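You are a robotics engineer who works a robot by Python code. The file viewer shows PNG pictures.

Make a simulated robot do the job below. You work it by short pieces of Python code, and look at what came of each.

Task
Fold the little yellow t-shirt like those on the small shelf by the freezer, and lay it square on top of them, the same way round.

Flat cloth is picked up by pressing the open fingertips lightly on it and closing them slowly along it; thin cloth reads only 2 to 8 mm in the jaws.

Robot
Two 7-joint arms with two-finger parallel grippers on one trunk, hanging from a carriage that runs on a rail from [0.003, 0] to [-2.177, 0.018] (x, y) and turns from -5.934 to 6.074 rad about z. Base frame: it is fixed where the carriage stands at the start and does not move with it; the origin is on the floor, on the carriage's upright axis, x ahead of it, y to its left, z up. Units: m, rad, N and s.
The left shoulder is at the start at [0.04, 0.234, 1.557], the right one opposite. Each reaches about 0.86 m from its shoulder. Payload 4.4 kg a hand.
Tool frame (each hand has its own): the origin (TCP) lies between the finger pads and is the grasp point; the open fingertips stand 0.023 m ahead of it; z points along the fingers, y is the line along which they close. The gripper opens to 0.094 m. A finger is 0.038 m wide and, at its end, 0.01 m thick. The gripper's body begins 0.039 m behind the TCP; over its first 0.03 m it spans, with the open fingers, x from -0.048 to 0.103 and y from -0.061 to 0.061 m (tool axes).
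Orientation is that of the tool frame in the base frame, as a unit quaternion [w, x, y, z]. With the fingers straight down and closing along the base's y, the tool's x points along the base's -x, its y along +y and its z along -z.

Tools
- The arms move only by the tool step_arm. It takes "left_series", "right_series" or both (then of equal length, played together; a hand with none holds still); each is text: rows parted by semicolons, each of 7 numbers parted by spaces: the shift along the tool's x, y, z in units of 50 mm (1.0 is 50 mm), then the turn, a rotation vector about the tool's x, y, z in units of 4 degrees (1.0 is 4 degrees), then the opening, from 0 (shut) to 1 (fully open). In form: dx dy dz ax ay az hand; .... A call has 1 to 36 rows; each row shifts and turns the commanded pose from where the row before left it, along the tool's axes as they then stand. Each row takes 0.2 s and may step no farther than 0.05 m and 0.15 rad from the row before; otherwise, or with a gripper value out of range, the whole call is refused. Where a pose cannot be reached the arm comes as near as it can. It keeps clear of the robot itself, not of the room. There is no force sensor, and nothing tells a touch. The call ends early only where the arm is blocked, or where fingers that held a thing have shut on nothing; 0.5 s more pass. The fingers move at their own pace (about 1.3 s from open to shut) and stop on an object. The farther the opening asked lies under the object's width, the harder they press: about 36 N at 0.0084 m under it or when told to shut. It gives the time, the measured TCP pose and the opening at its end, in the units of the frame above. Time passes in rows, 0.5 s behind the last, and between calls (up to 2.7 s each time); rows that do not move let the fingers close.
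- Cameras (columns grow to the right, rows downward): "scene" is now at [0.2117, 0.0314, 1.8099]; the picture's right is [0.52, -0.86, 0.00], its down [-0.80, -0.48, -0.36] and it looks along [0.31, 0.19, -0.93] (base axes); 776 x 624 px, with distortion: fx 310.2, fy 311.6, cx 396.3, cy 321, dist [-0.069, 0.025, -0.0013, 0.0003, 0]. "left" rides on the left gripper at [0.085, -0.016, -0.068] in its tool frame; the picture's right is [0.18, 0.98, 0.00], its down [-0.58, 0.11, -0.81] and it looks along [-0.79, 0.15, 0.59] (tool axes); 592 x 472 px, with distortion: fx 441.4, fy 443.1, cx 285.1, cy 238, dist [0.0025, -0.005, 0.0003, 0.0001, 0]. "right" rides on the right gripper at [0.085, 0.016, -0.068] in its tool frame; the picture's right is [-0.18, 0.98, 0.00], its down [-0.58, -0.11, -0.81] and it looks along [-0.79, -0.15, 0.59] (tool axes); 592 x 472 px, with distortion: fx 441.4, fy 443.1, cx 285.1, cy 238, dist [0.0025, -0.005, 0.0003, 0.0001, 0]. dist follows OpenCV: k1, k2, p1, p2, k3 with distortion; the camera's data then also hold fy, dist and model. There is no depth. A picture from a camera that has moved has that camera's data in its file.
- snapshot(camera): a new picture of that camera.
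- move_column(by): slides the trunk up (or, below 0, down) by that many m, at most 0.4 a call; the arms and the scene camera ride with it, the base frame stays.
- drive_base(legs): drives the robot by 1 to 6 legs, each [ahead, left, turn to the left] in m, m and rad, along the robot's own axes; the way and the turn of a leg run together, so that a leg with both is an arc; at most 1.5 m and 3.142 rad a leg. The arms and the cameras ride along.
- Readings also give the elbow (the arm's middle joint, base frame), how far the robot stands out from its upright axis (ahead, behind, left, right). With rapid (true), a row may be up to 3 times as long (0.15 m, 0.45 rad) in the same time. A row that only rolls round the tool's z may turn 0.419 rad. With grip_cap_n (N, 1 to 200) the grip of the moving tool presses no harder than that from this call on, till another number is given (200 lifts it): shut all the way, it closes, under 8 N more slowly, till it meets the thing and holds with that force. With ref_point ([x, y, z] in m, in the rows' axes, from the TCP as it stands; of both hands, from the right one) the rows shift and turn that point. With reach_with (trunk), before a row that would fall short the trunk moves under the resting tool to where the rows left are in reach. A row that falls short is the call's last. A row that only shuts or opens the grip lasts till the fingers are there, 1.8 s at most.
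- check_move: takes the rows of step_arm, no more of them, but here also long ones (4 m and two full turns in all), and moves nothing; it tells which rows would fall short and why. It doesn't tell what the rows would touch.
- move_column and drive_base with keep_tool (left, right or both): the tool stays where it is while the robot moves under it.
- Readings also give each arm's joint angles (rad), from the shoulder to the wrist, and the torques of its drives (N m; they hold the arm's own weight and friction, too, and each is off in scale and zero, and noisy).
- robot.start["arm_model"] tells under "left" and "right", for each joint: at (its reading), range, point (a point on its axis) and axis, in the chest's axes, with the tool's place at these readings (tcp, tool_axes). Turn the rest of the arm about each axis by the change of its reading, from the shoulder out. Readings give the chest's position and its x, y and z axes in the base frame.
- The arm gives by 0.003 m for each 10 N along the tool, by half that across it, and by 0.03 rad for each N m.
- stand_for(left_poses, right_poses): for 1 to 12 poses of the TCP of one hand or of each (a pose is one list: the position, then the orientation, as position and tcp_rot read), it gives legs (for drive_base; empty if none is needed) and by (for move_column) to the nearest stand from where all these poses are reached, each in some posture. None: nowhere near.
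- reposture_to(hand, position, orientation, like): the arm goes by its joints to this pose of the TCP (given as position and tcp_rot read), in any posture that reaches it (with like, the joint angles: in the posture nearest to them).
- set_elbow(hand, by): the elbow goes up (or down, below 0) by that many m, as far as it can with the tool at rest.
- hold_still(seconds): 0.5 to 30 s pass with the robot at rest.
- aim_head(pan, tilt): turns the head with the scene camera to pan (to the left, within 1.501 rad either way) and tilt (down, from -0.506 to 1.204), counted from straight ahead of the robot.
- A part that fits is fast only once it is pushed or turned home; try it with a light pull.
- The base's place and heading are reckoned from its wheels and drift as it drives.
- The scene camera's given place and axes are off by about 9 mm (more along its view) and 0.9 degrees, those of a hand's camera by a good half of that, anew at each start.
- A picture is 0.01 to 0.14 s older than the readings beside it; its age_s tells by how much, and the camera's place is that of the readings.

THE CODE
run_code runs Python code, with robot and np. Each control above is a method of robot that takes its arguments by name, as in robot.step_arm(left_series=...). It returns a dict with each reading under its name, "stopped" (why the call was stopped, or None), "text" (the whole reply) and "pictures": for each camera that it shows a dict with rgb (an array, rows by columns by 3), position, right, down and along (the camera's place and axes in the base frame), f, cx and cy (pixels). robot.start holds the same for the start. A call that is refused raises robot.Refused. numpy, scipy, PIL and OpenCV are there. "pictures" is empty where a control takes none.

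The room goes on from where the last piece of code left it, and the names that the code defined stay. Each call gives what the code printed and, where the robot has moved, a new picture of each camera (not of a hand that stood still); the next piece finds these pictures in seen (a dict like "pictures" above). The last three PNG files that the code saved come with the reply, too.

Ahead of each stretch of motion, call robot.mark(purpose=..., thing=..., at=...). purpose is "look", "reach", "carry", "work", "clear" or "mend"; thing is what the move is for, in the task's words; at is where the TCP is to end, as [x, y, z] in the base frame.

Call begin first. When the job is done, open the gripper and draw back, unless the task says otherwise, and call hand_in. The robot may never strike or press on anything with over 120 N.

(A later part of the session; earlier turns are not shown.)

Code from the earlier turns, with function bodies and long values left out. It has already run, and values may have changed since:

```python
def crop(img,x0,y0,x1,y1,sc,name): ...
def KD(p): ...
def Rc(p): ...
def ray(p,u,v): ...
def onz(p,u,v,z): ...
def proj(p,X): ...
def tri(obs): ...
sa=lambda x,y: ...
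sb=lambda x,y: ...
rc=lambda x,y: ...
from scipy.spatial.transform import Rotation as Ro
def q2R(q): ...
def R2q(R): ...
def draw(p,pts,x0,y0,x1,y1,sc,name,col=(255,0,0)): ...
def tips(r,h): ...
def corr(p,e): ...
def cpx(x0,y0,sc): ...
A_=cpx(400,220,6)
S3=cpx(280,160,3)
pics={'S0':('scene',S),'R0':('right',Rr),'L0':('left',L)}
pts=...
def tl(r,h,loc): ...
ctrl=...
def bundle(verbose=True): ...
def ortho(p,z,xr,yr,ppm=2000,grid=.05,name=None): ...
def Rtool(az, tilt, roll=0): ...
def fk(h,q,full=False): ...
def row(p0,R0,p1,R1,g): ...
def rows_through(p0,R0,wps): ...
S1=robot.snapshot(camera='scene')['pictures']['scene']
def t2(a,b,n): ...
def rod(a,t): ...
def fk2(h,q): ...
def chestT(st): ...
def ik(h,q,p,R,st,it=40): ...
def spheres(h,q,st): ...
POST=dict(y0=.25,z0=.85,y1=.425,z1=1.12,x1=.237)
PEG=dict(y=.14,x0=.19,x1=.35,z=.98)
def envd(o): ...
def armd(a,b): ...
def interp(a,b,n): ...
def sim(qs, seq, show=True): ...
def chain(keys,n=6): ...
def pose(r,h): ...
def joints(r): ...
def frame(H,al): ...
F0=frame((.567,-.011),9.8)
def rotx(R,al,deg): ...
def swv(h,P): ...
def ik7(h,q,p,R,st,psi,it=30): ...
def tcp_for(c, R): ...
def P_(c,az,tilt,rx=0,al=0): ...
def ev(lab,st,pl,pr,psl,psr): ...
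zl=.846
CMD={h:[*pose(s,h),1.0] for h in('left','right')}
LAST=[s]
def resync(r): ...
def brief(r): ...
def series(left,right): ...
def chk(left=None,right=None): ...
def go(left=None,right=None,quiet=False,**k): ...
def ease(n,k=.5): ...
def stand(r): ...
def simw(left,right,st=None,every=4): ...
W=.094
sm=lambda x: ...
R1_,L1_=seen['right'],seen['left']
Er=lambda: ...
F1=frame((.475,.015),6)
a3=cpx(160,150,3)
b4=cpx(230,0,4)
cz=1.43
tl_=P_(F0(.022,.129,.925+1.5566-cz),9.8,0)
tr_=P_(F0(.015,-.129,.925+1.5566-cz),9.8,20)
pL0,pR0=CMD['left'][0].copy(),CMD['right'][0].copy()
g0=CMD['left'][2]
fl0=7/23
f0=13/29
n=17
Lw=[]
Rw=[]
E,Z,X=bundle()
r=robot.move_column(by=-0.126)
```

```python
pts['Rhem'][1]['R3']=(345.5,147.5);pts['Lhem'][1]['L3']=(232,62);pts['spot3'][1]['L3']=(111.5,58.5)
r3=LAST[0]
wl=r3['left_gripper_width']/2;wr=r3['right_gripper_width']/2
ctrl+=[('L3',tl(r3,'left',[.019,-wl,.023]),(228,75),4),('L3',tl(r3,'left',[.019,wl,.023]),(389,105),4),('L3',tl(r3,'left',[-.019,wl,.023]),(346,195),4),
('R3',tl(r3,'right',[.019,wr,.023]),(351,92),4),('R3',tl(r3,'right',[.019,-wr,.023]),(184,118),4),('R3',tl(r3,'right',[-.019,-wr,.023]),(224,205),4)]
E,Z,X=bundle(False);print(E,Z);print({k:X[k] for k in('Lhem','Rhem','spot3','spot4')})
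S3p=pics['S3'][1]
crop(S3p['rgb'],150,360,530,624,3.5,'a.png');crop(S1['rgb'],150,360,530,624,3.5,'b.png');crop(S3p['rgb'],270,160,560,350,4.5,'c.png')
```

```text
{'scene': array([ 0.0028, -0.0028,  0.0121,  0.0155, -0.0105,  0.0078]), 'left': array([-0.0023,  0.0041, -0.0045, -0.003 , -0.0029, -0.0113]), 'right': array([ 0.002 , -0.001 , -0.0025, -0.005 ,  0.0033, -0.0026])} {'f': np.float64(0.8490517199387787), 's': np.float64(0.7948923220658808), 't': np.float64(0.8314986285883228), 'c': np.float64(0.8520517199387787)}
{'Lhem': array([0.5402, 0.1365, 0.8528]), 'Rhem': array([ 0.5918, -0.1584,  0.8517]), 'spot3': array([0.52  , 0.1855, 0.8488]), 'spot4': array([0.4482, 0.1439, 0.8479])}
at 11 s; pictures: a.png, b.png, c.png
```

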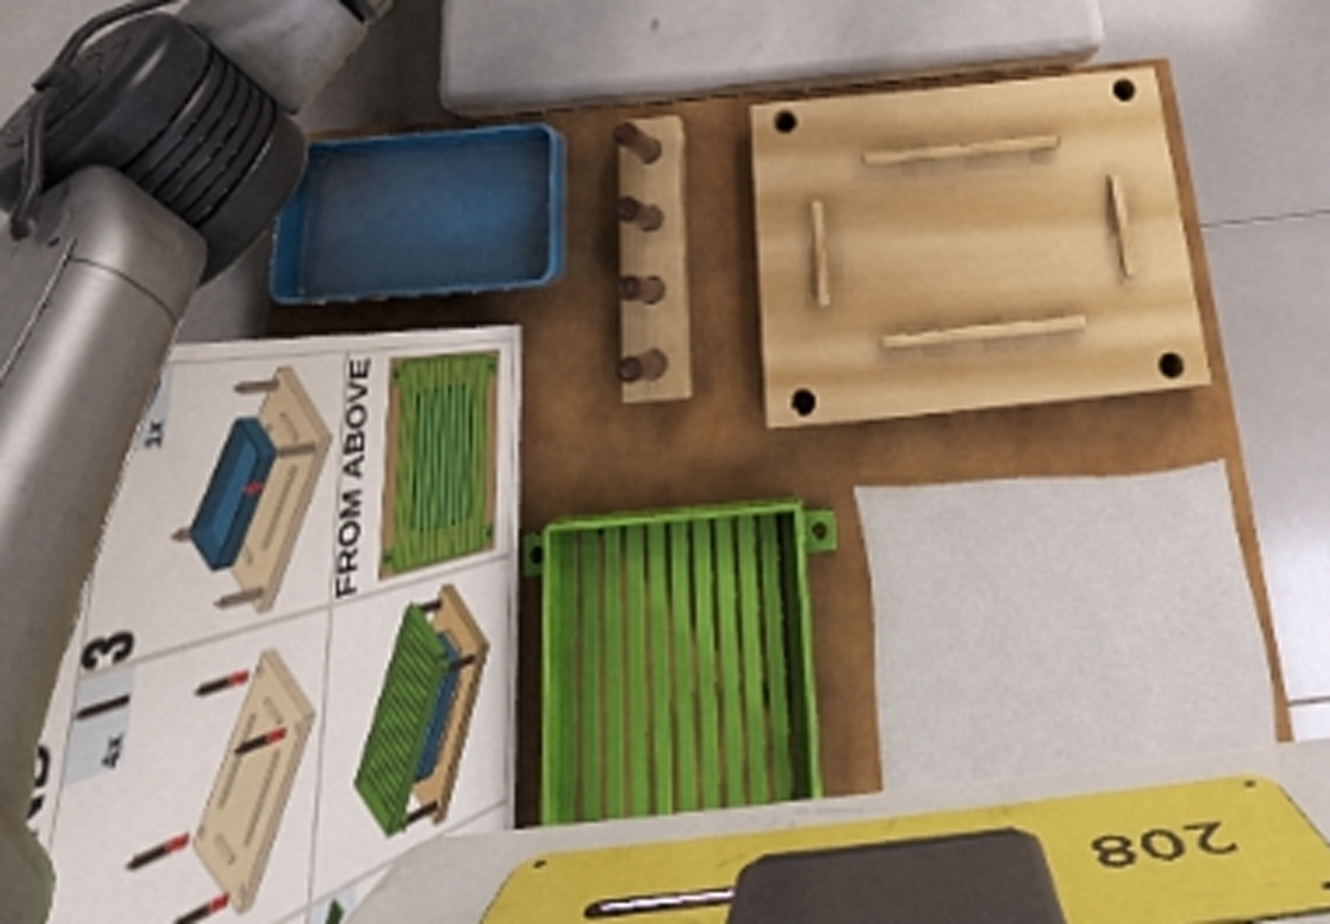

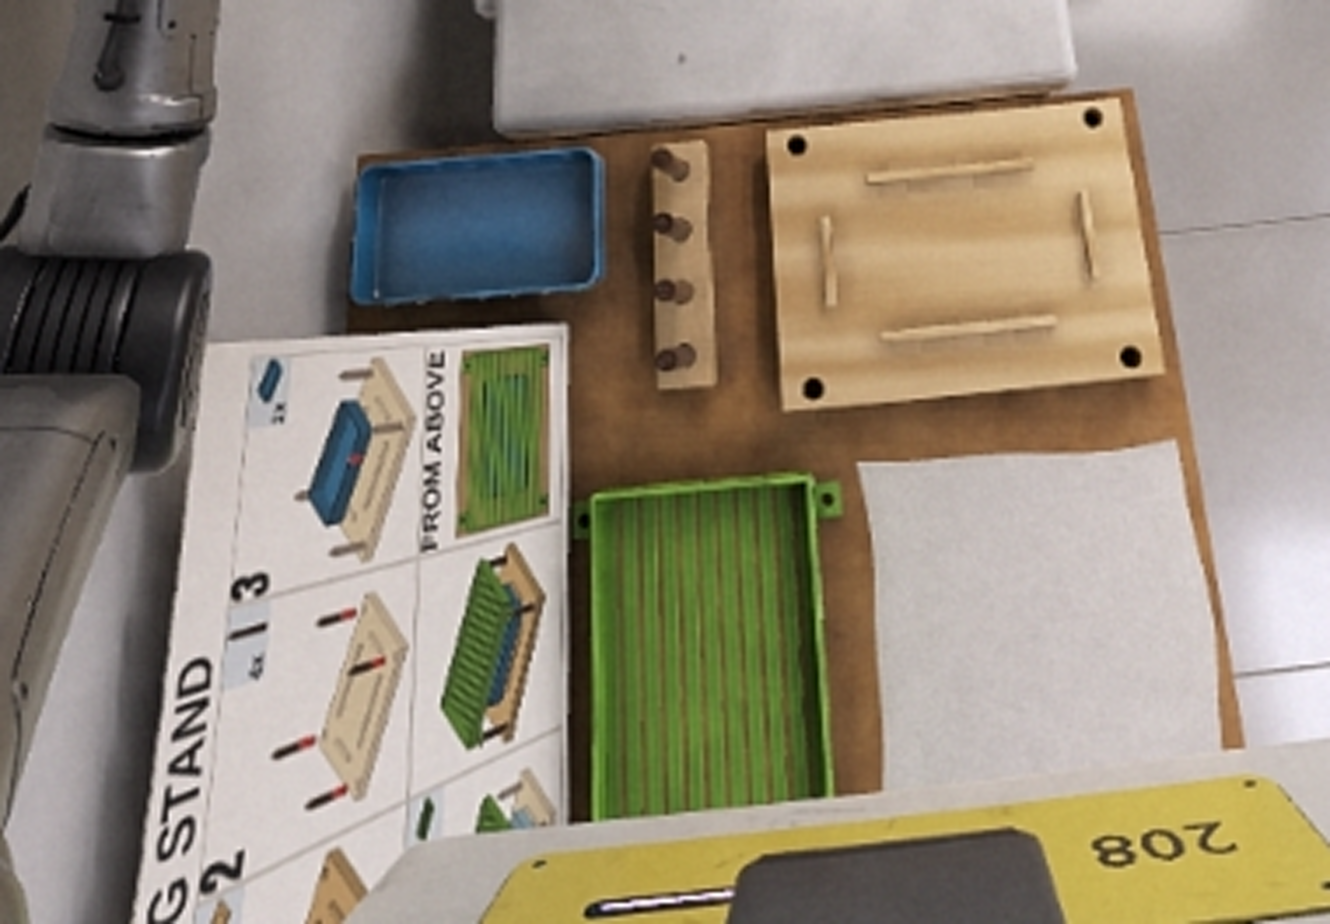

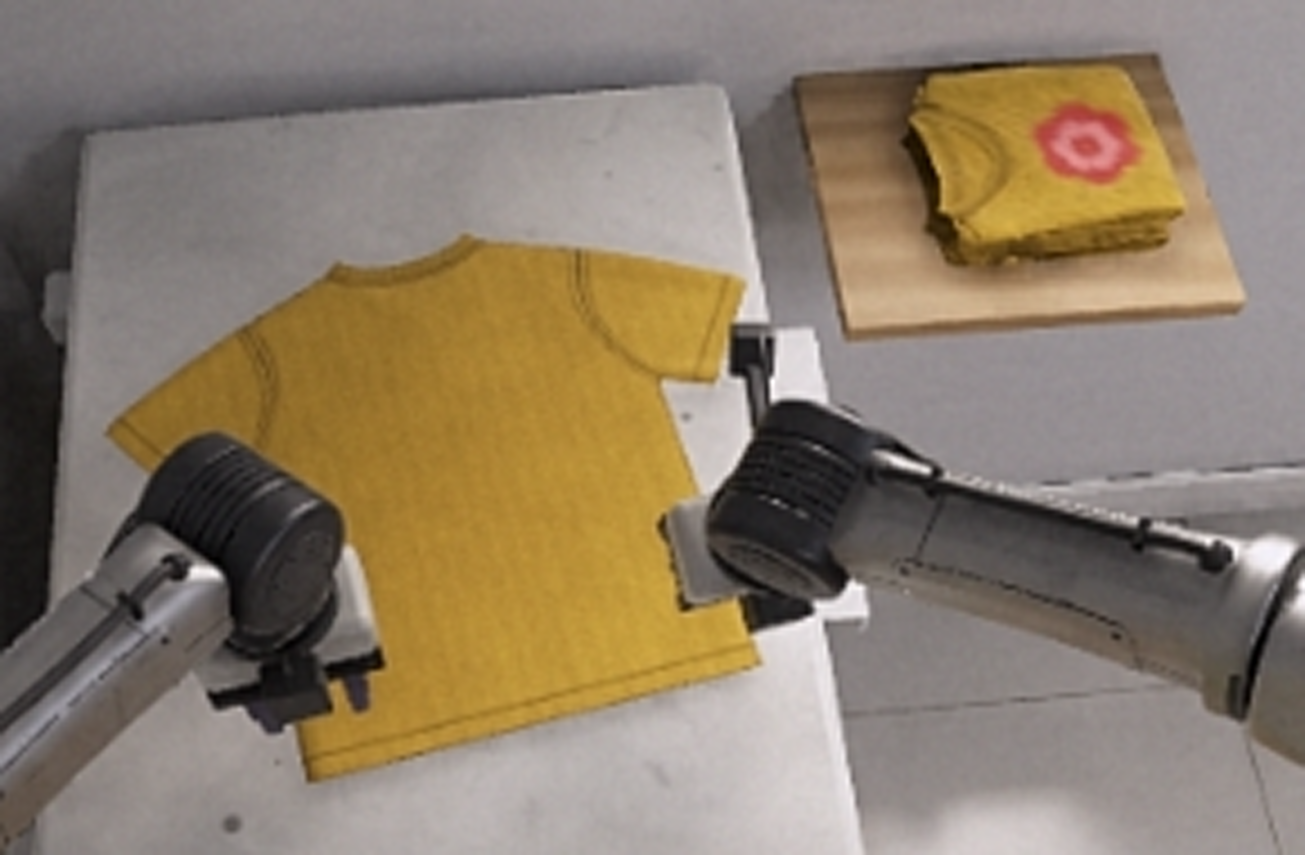

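```python
cS=lambda p:corr(p,E['scene'])
U=cpx(150,360,3.5)
for n,a,b in(('poster3',(108,655),(251,586)),('1x',(152,435),(277,411)),('pcorner',(522,325),(568,323)),('rackrim',(801,502),(812,475)),('ear',(819,531),(827,499)),('peg1',(624,133),(660,157)),('table',(1169,58),(1133,88)),('4x',(110,755),(256,668))):
    print(n,tri([(cS(S3p),*U(*a)),(cS(S1),*U(*b))]))
F0=frame((.566,-.011),9.9)
def Lp(z,t=.1245): return P_(F0(.022,t,z),9.9,0)
def Rp(z,t=-.1245): return P_(F0(.013,t,z),9.9,20)
g=CMD['left'][2]
def line(h,p,R,n,g=None,k=.6):
    p0,R0,g0=CMD[h];g=g0 if g is None else g;rv=Ro.from_matrix(R0.T@R).as_rotvec()
    return [(p0+(np.array(p)-p0)*f,R0@Ro.from_rotvec(rv*f).as_matrix(),g0+(g-g0)*f) for f in ease(n,k)]
r=go(line('left',*Lp(.855),6),line('right',*Rp(.855),6))
```

```text
poster3 (array([0.1041, 0.3704, 1.0855]), [0.0007040378582306897, 0.0007040378582306786])
1x (array([0.1966, 0.3697, 1.0719]), [0.0004483798685379004, 0.0004483798685378205])
pcorner (array([0.2358, 0.2485, 0.8397]), [0.0003740163612616964, 0.0003740163612616478])
rackrim (array([0.1035, 0.0568, 0.835 ]), [0.00030507399611345344, 0.0003050739961134966])
ear (array([0.0873, 0.0453, 0.8505]), [1.5175576977306168e-05, 1.517557697728868e-05])
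peg1 (array([0.3463, 0.1444, 0.9616]), [1.0515286535640741e-05, 1.051528653562287e-05])
table (array([ 0.3785, -0.2497,  0.8505]), [0.00011777741597067066, 0.00011777741597073634])
4x (array([0.0617, 0.3686, 1.0767]), [0.00012929203676302853, 0.00012929203676299104])
t 12.6 stopped None base [0.0014, -0.0002, 0.0] chest [-0.0001, -0.0, 1.4312]
left [0.5659 0.1153 0.8774] dev mm [-0.4 -0.1 -0.6] deg 0.12 w 0.0409 elb [0.31, 0.269, 1.172] 
   q [0.771, 0.169, -1.141, 0.824, 0.82, -1.218, -2.351] tau [27.1, -1.22, 5.95, 6.06, -0.04, 0.15, -0.07]
right [ 0.61   -0.1298  0.8833] dev mm [-0.1 -0.1  0.2] deg 0.16 w 0.0417 elb [0.337, -0.306, 1.212] 
   q [0.941, 0.276, -1.628, 0.909, 0.913, -0.756, -2.382] tau [22.74, 2.88, 3.97, 1.97, -0.74, 0.14, 0.26]
at 13 s; pictures: scene, right, left
```

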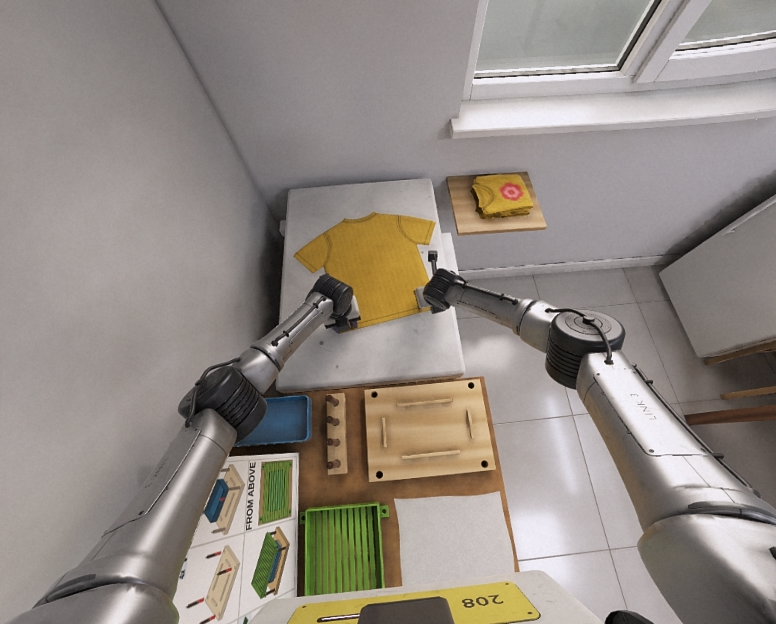

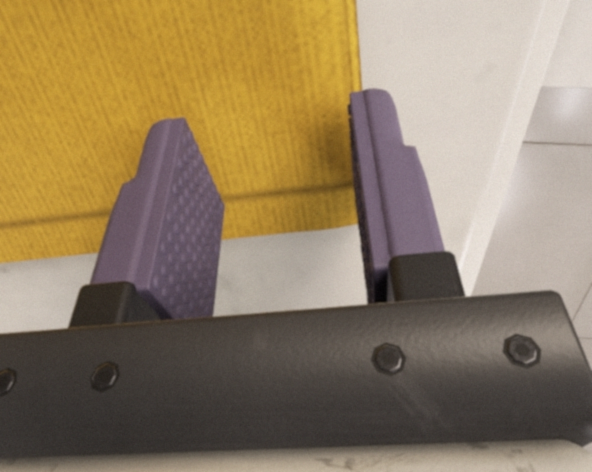

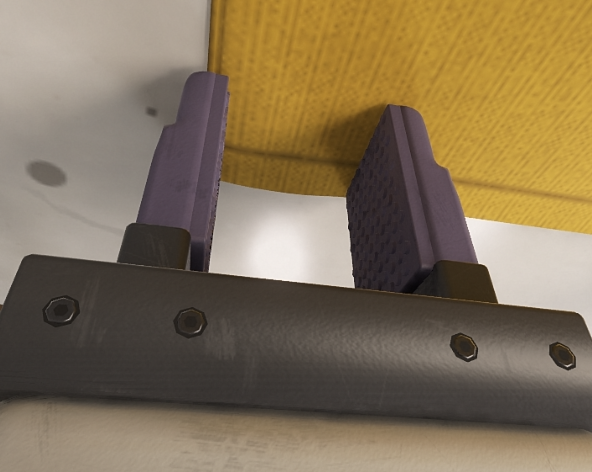

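```python
pics['L4']=('left',seen['left']);pts['spot3'][1]['L4']=(46,173.5)
E,Z,X=bundle(False);print(Z,X['spot3'],X['Lhem'])
r=go(line('left',*Lp(.8505),2),line('right',*Rp(.8505),2))
```

```text
{'f': np.float64(0.8487447522131493), 's': np.float64(0.7946114165858563), 't': np.float64(0.8312531786985492), 'c': np.float64(0.8517447522131493)} [0.5197 0.1856 0.848 ] [0.5401 0.1365 0.8525]
t 13.4 stopped None base [0.0014, -0.0002, 0.0] chest [0.0002, -0.0, 1.4314]
left [0.5668 0.1149 0.8755] dev mm [ 0.5 -0.5  2. ] deg 0.26 w 0.0409 elb [0.31, 0.267, 1.172] 
   q [0.771, 0.162, -1.14, 0.808, 0.822, -1.21, -2.36] tau [25.67, -0.7, 5.51, 4.64, -0.03, 0.27, -0.04]
right [ 0.6106 -0.1296  0.8801] dev mm [0.5 0.1 1.5] deg 0.23 w 0.0417 elb [0.336, -0.303, 1.211] 
   q [0.935, 0.269, -1.627, 0.89, 0.918, -0.747, -2.393] tau [20.98, 2.06, 3.45, 1.31, -0.56, 0.18, 0.17]
at 13 s; pictures: scene, right
```

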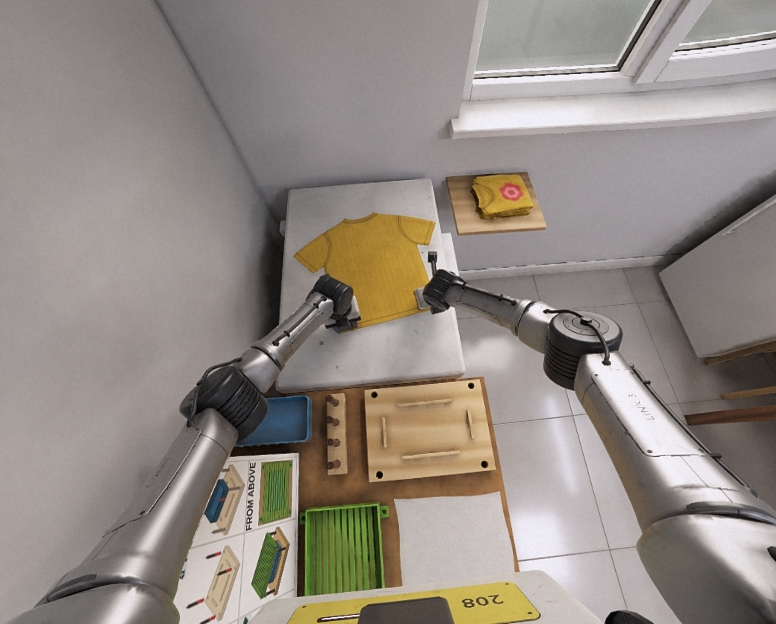

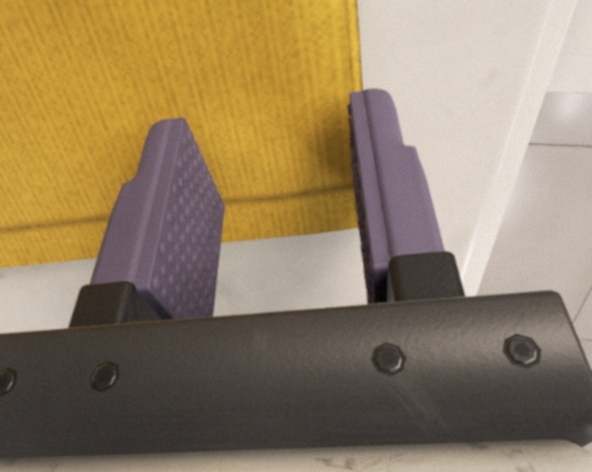

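```python
def pinch_rows(h,inward,n=8,shift=None,extra=2):
    p0,R0,g0=CMD[h];w0=g0*W;shift=(w0-.005)/2 if shift is None else shift;u=np.array(inward,float);u/=np.linalg.norm(u)
    return [(p0+u*shift*np.clip((i-1)/(n-1),0,1),R0,g0*max(0,1-i/n)) for i in range(1,n+1+extra)]
v0=F0(0,1,0)-F0(0,0,0)
r=go(pinch_rows('left',-v0),pinch_rows('right',v0))
```

```text
t 15.7 stopped None base [0.0015, -0.0002, 0.0] chest [0.0005, -0.0, 1.4312]
left [0.5702 0.0978 0.8758] dev mm [0.8 0.6 2.3] deg 0.53 w 0.0056 elb [0.314, 0.25, 1.175] 
   q [0.784, 0.117, -1.147, 0.761, 0.81, -1.201, -2.358] tau [24.38, -1.62, 4.55, 5.42, 0.07, 0.2, -0.02]
right [ 0.608  -0.1118  0.8801] dev mm [ 1.1 -0.3  1.5] deg 0.28 w 0.0036 elb [0.337, -0.292, 1.209] 
   q [0.934, 0.237, -1.63, 0.885, 0.895, -0.766, -2.363] tau [20.11, 1.54, 2.62, 1.61, -0.55, 0.1, 0.29]
at 16 s; pictures: scene, right, left
```

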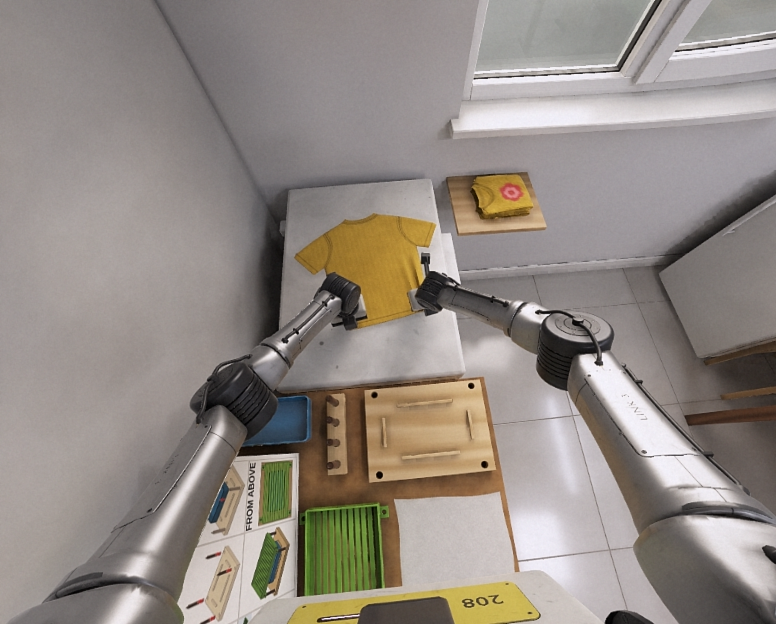

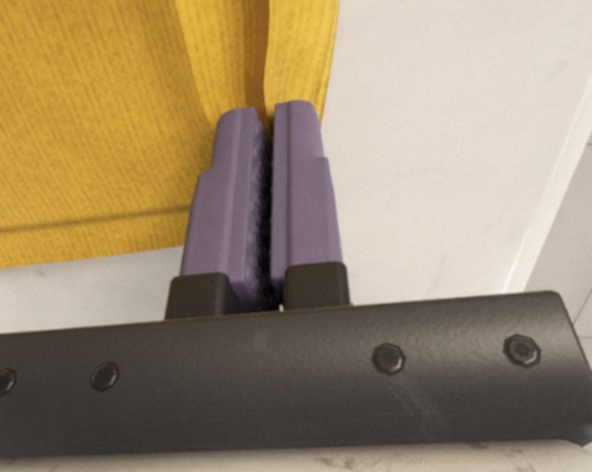

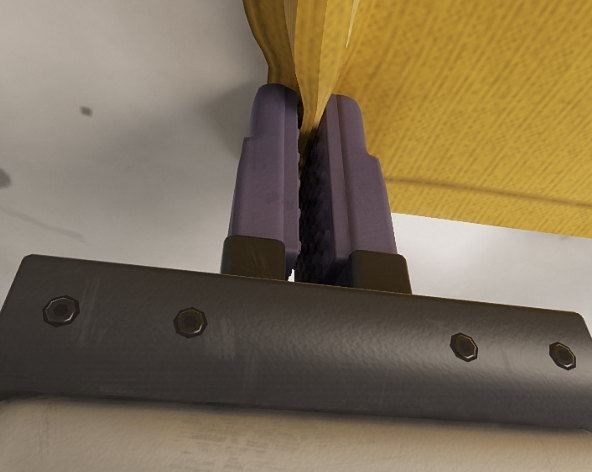

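```python
POST.update(y0=.249,z0=.85,y1=.395,z1=1.127);PEG.update(y=.146,z=.965)
F1=frame((.478,.012),6.5)
q0=joints(LAST[0]);st0=stand(LAST[0]);print(np.degrees(swv('left',fk2('left',q0['left'])[2])))
for psi in(None,35,20,110):
    q=dict(q0)
    if psi is not None: q['left'],e=ik7('left',q0['left'],CMD['left'][0],CMD['left'][1],st0,psi)
    print(psi)
    keys=[('now',st0,tuple(CMD['left'][:2]),tuple(CMD['right'][:2])),
    ('drag',st0,P_(F1(.022,.1065,.857),6.5,0),P_(F1(.013,-.1062,.857),6.5,20)),
    ('up',st0,P_(F1(.08,.08,.92),0,10),P_(F1(.013,-.1062,.857),6.5,20)),
    ('fwd',st0,P_(F1(.17,.05,.97),-10,25),P_(F1(.013,-.1062,.857),6.5,20)),
    ('turn',(-25,1.43),P_(F1(.17,.05,.97),-10,25),P_(F1(.013,-.1062,.857),6.5,20)),
    ('down',(-25,1.27),P_(F1(.17,.05,.97),-10,25),P_(F1(.013,-.1062,.857),6.5,20)),
    ('sleeve',(-25,1.27),P_(F1(.265,-.19,.852),-24,30),P_(F1(.013,-.1062,.857),6.5,20))]
    sim(q,chain(keys,8))
```

```text
56.70025733638869
None
now     err 0.000 0.000 arms 0.079 L lid 0.057 R lid 0.058 elb [0.31 0.25 1.17] [ 0.34 -0.29  1.21] [ 0.8  0.1 -1.1  0.7  0.8 -1.2 -2.4] [ 0.9  0.2 -1.6  0.9  0.9 -0.8 -2.4]
drag    err 0.000 0.000 arms 0.080 L poster 0.007 R lid 0.064 elb [0.27 0.34 1.15] [ 0.31 -0.34  1.2 ] [ 0.6  0.4 -1.2  1.3  0.8 -1.3 -2.2] [ 0.9  0.4 -1.7  1.3  0.6 -1.  -1.9]
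up      err 0.000 0.000 arms 0.086 L poster 0.045 R lid 0.064 elb [0.3  0.33 1.18] [ 0.31 -0.34  1.2 ] [ 0.8  0.3 -1.2  1.3  0.7 -1.3 -2.3] [ 0.9  0.4 -1.7  1.3  0.6 -1.  -1.9]
fwd     err 0.000 0.000 arms 0.116 L wall 0.076 R lid 0.064 elb [0.34 0.3  1.21] [ 0.31 -0.34  1.2 ] [ 0.9  0.2 -1.2  1.1  0.6 -1.1 -2.4] [ 0.9  0.4 -1.7  1.3  0.6 -1.  -1.9]
turn    err 0.000 0.000 arms 0.116 L wall 0.019 R lid 0.065 elb [0.41 0.36 1.23] [ 0.23 -0.27  1.19] [ 0.7  0.8 -1.   1.6  0.6 -1.1 -2.1] [ 0.9 -0.2 -1.7  0.8  0.8 -0.8 -2.4]
down    err 0.000 0.000 arms 0.116 L wall -0.005 R lid 0.064 elb [0.43 0.38 1.13] [ 0.25 -0.34  1.1 ] [ 0.8  1.  -1.   1.8  0.8 -1.4 -2.1] [ 1.1  0.  -1.6  1.4  0.9 -1.2 -2.2]
sleeve  err 0.000 0.000 arms 0.024 L lid 0.056 R lid 0.064 elb [0.46 0.09 1.1 ] [ 0.25 -0.34  1.1 ] [ 1.1  0.2 -1.1  0.6  0.7 -0.9 -2.7] [ 1.1  0.  -1.6  1.4  0.9 -1.2 -2.2]
35
now     err 0.000 0.000 arms 0.079 L lid 0.057 R lid 0.058 elb [0.29 0.23 1.15] [ 0.34 -0.29  1.21] [ 0.7  0.  -0.8  0.7  0.5 -1.3 -2.5] [ 0.9  0.2 -1.6  0.9  0.9 -0.8 -2.4]
drag    err 0.000 0.000 arms 0.080 L poster 0.014 R lid 0.064 elb [0.22 0.3  1.11] [ 0.31 -0.34  1.2 ] [ 0.5  0.2 -0.8  1.3  0.5 -1.4 -2.4] [ 0.9  0.4 -1.7  1.3  0.6 -1.  -1.9]
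up      err 0.000 0.000 arms 0.086 L poster 0.037 R lid 0.064 elb [0.26 0.29 1.13] [ 0.31 -0.34  1.2 ] [ 0.6  0.2 -0.8  1.3  0.4 -1.4 -2.5] [ 0.9  0.4 -1.7  1.3  0.6 -1.  -1.9]
fwd     err 0.000 0.000 arms 0.116 L poster 0.087 R lid 0.064 elb [0.31 0.27 1.17] [ 0.31 -0.34  1.2 ] [ 0.7  0.2 -0.8  1.1  0.4 -1.2 -2.6] [ 0.9  0.4 -1.7  1.3  0.6 -1.  -1.9]
turn    err 0.000 0.000 arms 0.116 L wall 0.043 R lid 0.065 elb [0.36 0.33 1.16] [ 0.23 -0.27  1.19] [ 0.4  0.7 -0.6  1.6  0.5 -1.3 -2.4] [ 0.9 -0.2 -1.7  0.8  0.8 -0.8 -2.4]
down    err 0.000 0.000 arms 0.116 L wall 0.030 R lid 0.064 elb [0.4  0.35 1.05] [ 0.25 -0.34  1.1 ] [ 0.6  0.8 -0.5  1.8  0.6 -1.6 -2.4] [ 1.1  0.  -1.6  1.4  0.9 -1.2 -2.2]
sleeve  err 0.000 0.000 arms 0.018 L lid 0.056 R lid 0.064 elb [0.44 0.08 1.08] [ 0.25 -0.34  1.1 ] [ 1.   0.1 -0.7  0.6  0.5 -1.  -2.8] [ 1.1  0.  -1.6  1.4  0.9 -1.2 -2.2]
20
now     err 0.000 0.000 arms 0.079 L lid 0.057 R lid 0.058 elb [0.28 0.21 1.14] [ 0.34 -0.29  1.21] [ 0.6 -0.  -0.5  0.7  0.3 -1.3 -2.6] [ 0.9  0.2 -1.6  0.9  0.9 -0.8 -2.4]
drag    err 0.000 0.000 arms 0.080 L poster 0.039 R lid 0.064 elb [0.2  0.26 1.09] [ 0.31 -0.34  1.2 ] [ 0.4  0.1 -0.6  1.3  0.3 -1.5 -2.5] [ 0.9  0.4 -1.7  1.3  0.6 -1.  -1.9]
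up      err 0.000 0.000 arms 0.086 L poster 0.056 R lid 0.064 elb [0.24 0.25 1.11] [ 0.31 -0.34  1.2 ] [ 0.5  0.1 -0.6  1.3  0.3 -1.5 -2.6] [ 0.9  0.4 -1.7  1.3  0.6 -1.  -1.9]
fwd     err 0.000 0.000 arms 0.116 L poster 0.095 R lid 0.064 elb [0.29 0.24 1.15] [ 0.31 -0.34  1.2 ] [ 0.7  0.1 -0.6  1.1  0.3 -1.2 -2.8] [ 0.9  0.4 -1.7  1.3  0.6 -1.  -1.9]
turn    err 0.000 0.000 arms 0.116 L poster 0.062 R lid 0.065 elb [0.33 0.29 1.12] [ 0.23 -0.27  1.19] [ 0.3  0.5 -0.3  1.6  0.3 -1.4 -2.6] [ 0.9 -0.2 -1.7  0.8  0.8 -0.8 -2.4]
down    err 0.000 0.000 arms 0.116 L table 0.036 R lid 0.064 elb [0.37 0.3  1.  ] [ 0.25 -0.34  1.1 ] [ 0.5  0.6 -0.3  1.8  0.5 -1.8 -2.6] [ 1.1  0.  -1.6  1.4  0.9 -1.2 -2.2]
sleeve  err 0.000 0.000 arms 0.014 L lid 0.056 R lid 0.064 elb [0.43 0.07 1.07] [ 0.25 -0.34  1.1 ] [ 0.9  0.1 -0.5  0.6  0.3 -1.  -2.8] [ 1.1  0.  -1.6  1.4  0.9 -1.2 -2.2]
110
now     err 0.000 0.000 arms 0.079 L lid 0.057 R lid 0.058 elb [0.37 0.24 1.25] [ 0.34 -0.29  1.21] [ 1.1  0.1 -2.1  0.7  1.6 -0.9 -2.2] [ 0.9  0.2 -1.6  0.9  0.9 -0.8 -2.4]
drag    err 0.000 0.000 arms 0.080 L wall 0.060 R lid 0.064 elb [0.37 0.32 1.28] [ 0.31 -0.34  1.2 ] [ 1.2  0.3 -2.2  1.3  1.4 -0.8 -1.9] [ 0.9  0.4 -1.7  1.3  0.6 -1.  -1.9]
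up      err 0.000 0.000 arms 0.086 L wall 0.070 R lid 0.064 elb [0.39 0.3  1.32] [ 0.31 -0.34  1.2 ] [ 1.3  0.3 -2.2  1.3  1.3 -0.8 -1.9] [ 0.9  0.4 -1.7  1.3  0.6 -1.  -1.9]
fwd     err 0.000 0.000 arms 0.116 L wall 0.093 R lid 0.064 elb [0.4  0.28 1.34] [ 0.31 -0.34  1.2 ] [ 1.4  0.2 -2.2  1.1  1.2 -0.6 -2. ] [ 0.9  0.4 -1.7  1.3  0.6 -1.  -1.9]
turn    err 0.000 0.000 arms 0.116 L wall 0.069 R lid 0.065 elb [0.49 0.31 1.38] [ 0.23 -0.27  1.19] [ 1.4  0.8 -2.3  1.6  0.8 -0.7 -1.5] [ 0.9 -0.2 -1.7  0.8  0.8 -0.8 -2.4]
down    err 0.000 0.000 arms 0.116 L wall 0.020 R lid 0.064 elb [0.47 0.36 1.31] [ 0.25 -0.34  1.1 ] [ 1.8  0.9 -2.3  1.8  1.1 -0.9 -1.7] [ 1.1  0.  -1.6  1.4  0.9 -1.2 -2.2]
sleeve  err 0.000 0.000 arms 0.037 L lid 0.056 R lid 0.064 elb [0.48 0.08 1.17] [ 0.25 -0.34  1.1 ] [ 1.3  0.2 -2.1  0.6  1.5 -0.6 -2.5] [ 1.1  0.  -1.6  1.4  0.9 -1.2 -2.2]
at 16 s; pictures: none, as the robot has not moved
```

```python
tl_=P_(F1(.022,.1065,.858),6.5,0);tr_=P_(F1(.013,-.1062,.858),6.5,20)
robot.mark(purpose="work",thing="yellow t-shirt (draw it into reach for folding)",at=[float(v) for v in tl_[0]])
r=robot.set_elbow(hand='left',by=0.08);LAST[0]=r;brief(r)
Lw=line('left',*tl_,10,k=.8);Rw=line('right',*tr_,10,k=.8)
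for w_ in(Lw,Rw):
    for i,e_ in enumerate(w_): e_[0][2]=w_[-1][0][2]-(.002 if i==0 else 0)
q=simw(Lw,Rw,every=9)
if spheres('left',q['left'],stand(r))[5,2]>1.23: r=go(Lw,Rw)
```

```text
t 17.5 stopped None base [0.0015, -0.0002, 0.0] chest [0.0006, -0.0001, 1.4305]
left [0.5706 0.0967 0.8758] dev mm [ 1.2 -0.5  2.3] deg 0.43 w 0.0056 elb [0.371, 0.242, 1.254] 
   q [1.126, 0.091, -2.147, 0.763, 1.677, -0.831, -2.21] tau [28.05, -0.71, 5.13, -1.24, 0.0, 0.3, -0.06]
right [ 0.608  -0.1118  0.8801] dev mm [ 1.1 -0.3  1.5] deg 0.28 w 0.0036 elb [0.337, -0.292, 1.208] 
   q [0.934, 0.239, -1.63, 0.888, 0.894, -0.768, -2.361] tau [20.47, 1.86, 2.73, 1.81, -0.49, -0.1, 0.3]
0       err 0.000 0.000 arms 0.079 L lid 0.062 R lid 0.064 elb [0.37 0.25 1.26] [ 0.34 -0.3   1.21] [ 1.1  0.1 -2.2  0.8  1.7 -0.8 -2.2] [ 0.9  0.3 -1.6  0.9  0.9 -0.8 -2.3]
9       err 0.000 0.000 arms 0.080 L lid 0.064 R lid 0.066 elb [0.38 0.3  1.29] [ 0.31 -0.34  1.2 ] [ 1.2  0.3 -2.3  1.3  1.4 -0.7 -1.8] [ 0.9  0.4 -1.7  1.3  0.6 -1.  -1.9]
worst [0.0002 0.0001] [0.0794 0.062  0.0635]
t 20.1 stopped None base [0.0014, -0.0002, 0.0] chest [-0.0001, -0.0, 1.4304]
left [0.4876 0.1209 0.8816] dev mm [-0.2  0.6  0.6] deg 0.26 w 0.0034 elb [0.37, 0.321, 1.274] 
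   q [1.176, 0.304, -2.161, 1.265, 1.332, -0.808, -1.85] tau [27.7, 0.09, 8.56, 0.57, 0.03, -0.08, -0.11]
right [ 0.5125 -0.091   0.8859] dev mm [-0.4 -0.1 -0.2] deg 0.12 w 0.0036 elb [0.312, -0.344, 1.195] 
   q [0.866, 0.379, -1.653, 1.337, 0.599, -0.965, -1.943] tau [20.03, 1.98, 5.14, 2.95, -0.65, -0.1, 0.2]
at 20 s; pictures: scene, right, left
```

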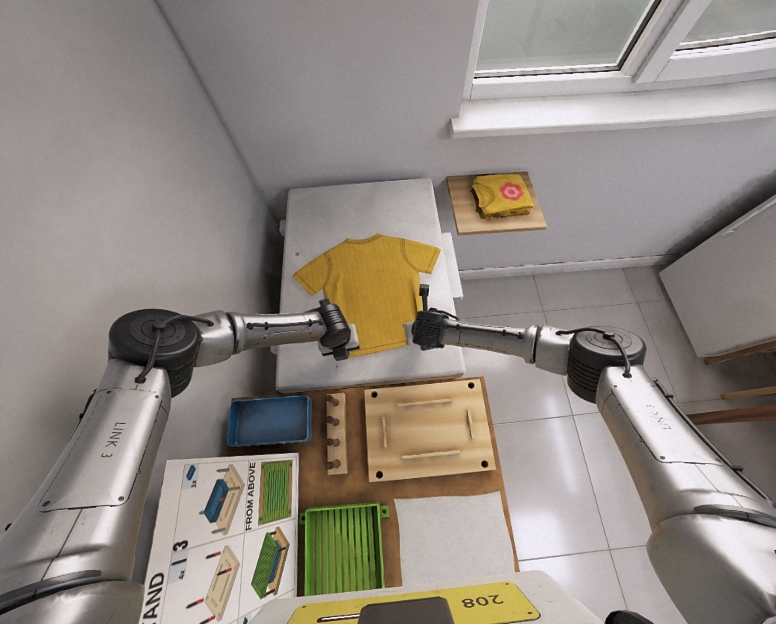

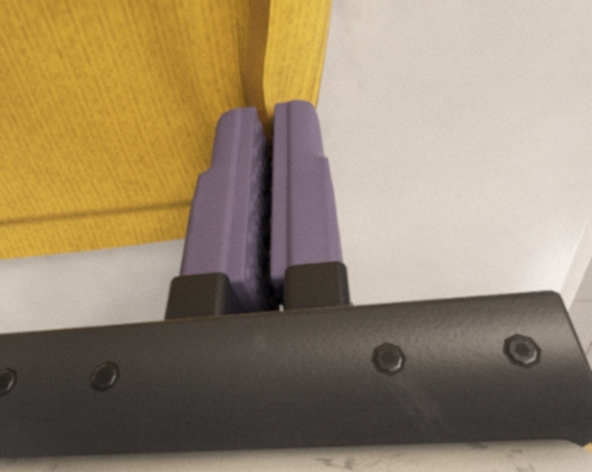

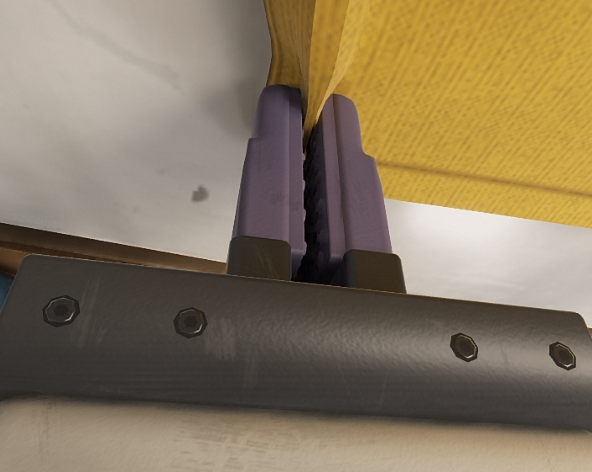

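```python
robot.mark(purpose="clear",thing="left hem corner of the yellow t-shirt",at=[float(v) for v in F1(.17,0,.99)])
v1=F1(0,1,0)-F1(0,0,0)
p0,R0=P_(F1(.022,.1065,.852),6.5,0)
Lw=[(p0,R0,0.)]
for i in range(1,7): Lw.append((p0+v1*.018*np.clip((i-1)/4,0,1),R0,min(1,i/5)*.042/W))
g=.042/W
Lw+=[(p0+v1*.018+[0,0,.012],R0,g),(p0+v1*.016+[.004,0,.035],R0,g)]
pe,Re=P_(F1(.19,.02,.97),-8,20)
a=(Lw[-1][0],R0)
rv=Ro.from_matrix(R0.T@Re).as_rotvec()
for f in ease(8,.6):
    p=a[0]+(pe-a[0])*f;p[2]=a[0][2]+(pe[2]-a[0][2])*np.sin(f*np.pi/2)
    Lw.append((p,R0@Ro.from_rotvec(rv*f).as_matrix(),g))
simw(Lw,None,every=8)
r=go(Lw)
def top(name='a.png',z=.853,xr=(.38,.95),yr=(-.25,.33),ppm=2000,p=None):
    p=p or robot.snapshot(camera='scene')['pictures']['scene'];ortho(cS(p),z,xr,yr,ppm,name=name);return p
S4=top()
```

```text
0       err 0.000 0.000 arms 0.080 L wall 0.057 R lid 0.066 elb [0.37 0.32 1.27] [ 0.31 -0.34  1.2 ] [ 1.2  0.3 -2.2  1.2  1.3 -0.8 -1.9] [ 0.9  0.4 -1.7  1.3  0.6 -1.  -1.9]
8       err 0.000 0.000 arms 0.098 L wall 0.031 R lid 0.066 elb [0.37 0.34 1.3 ] [ 0.31 -0.34  1.2 ] [ 1.2  0.4 -2.2  1.4  1.3 -0.8 -1.8] [ 0.9  0.4 -1.7  1.3  0.6 -1.  -1.9]
16      err 0.000 0.000 arms 0.102 L wall 0.141 R lid 0.066 elb [0.4  0.23 1.32] [ 0.31 -0.34  1.2 ] [ 1.3  0.1 -2.   0.8  1.4 -0.8 -2.3] [ 0.9  0.4 -1.7  1.3  0.6 -1.  -1.9]
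worst [0.0001 0.    ] [0.0798 0.0313 0.0658]
t 24.3 stopped None base [0.0014, -0.0002, 0.0] chest [0.0, -0.0, 1.4302]
left [0.6739 0.052  0.9987] dev mm [-0.5  0.   0.6] deg 0.25 w 0.0423 elb [0.397, 0.236, 1.314] 
   q [1.293, 0.079, -2.028, 0.826, 1.396, -0.775, -2.321] tau [34.38, -0.36, 7.38, -1.01, -0.15, 0.43, -0.01]
right [ 0.513  -0.0908  0.8861] dev mm [ 0.1  0.1 -0. ] deg 0.12 w 0.0036 elb [0.312, -0.344, 1.195] 
   q [0.866, 0.379, -1.653, 1.335, 0.599, -0.965, -1.944] tau [19.43, 2.55, 4.67, 3.28, -0.7, 0.05, 0.24]
at 24 s; pictures: scene, left, a.png
```

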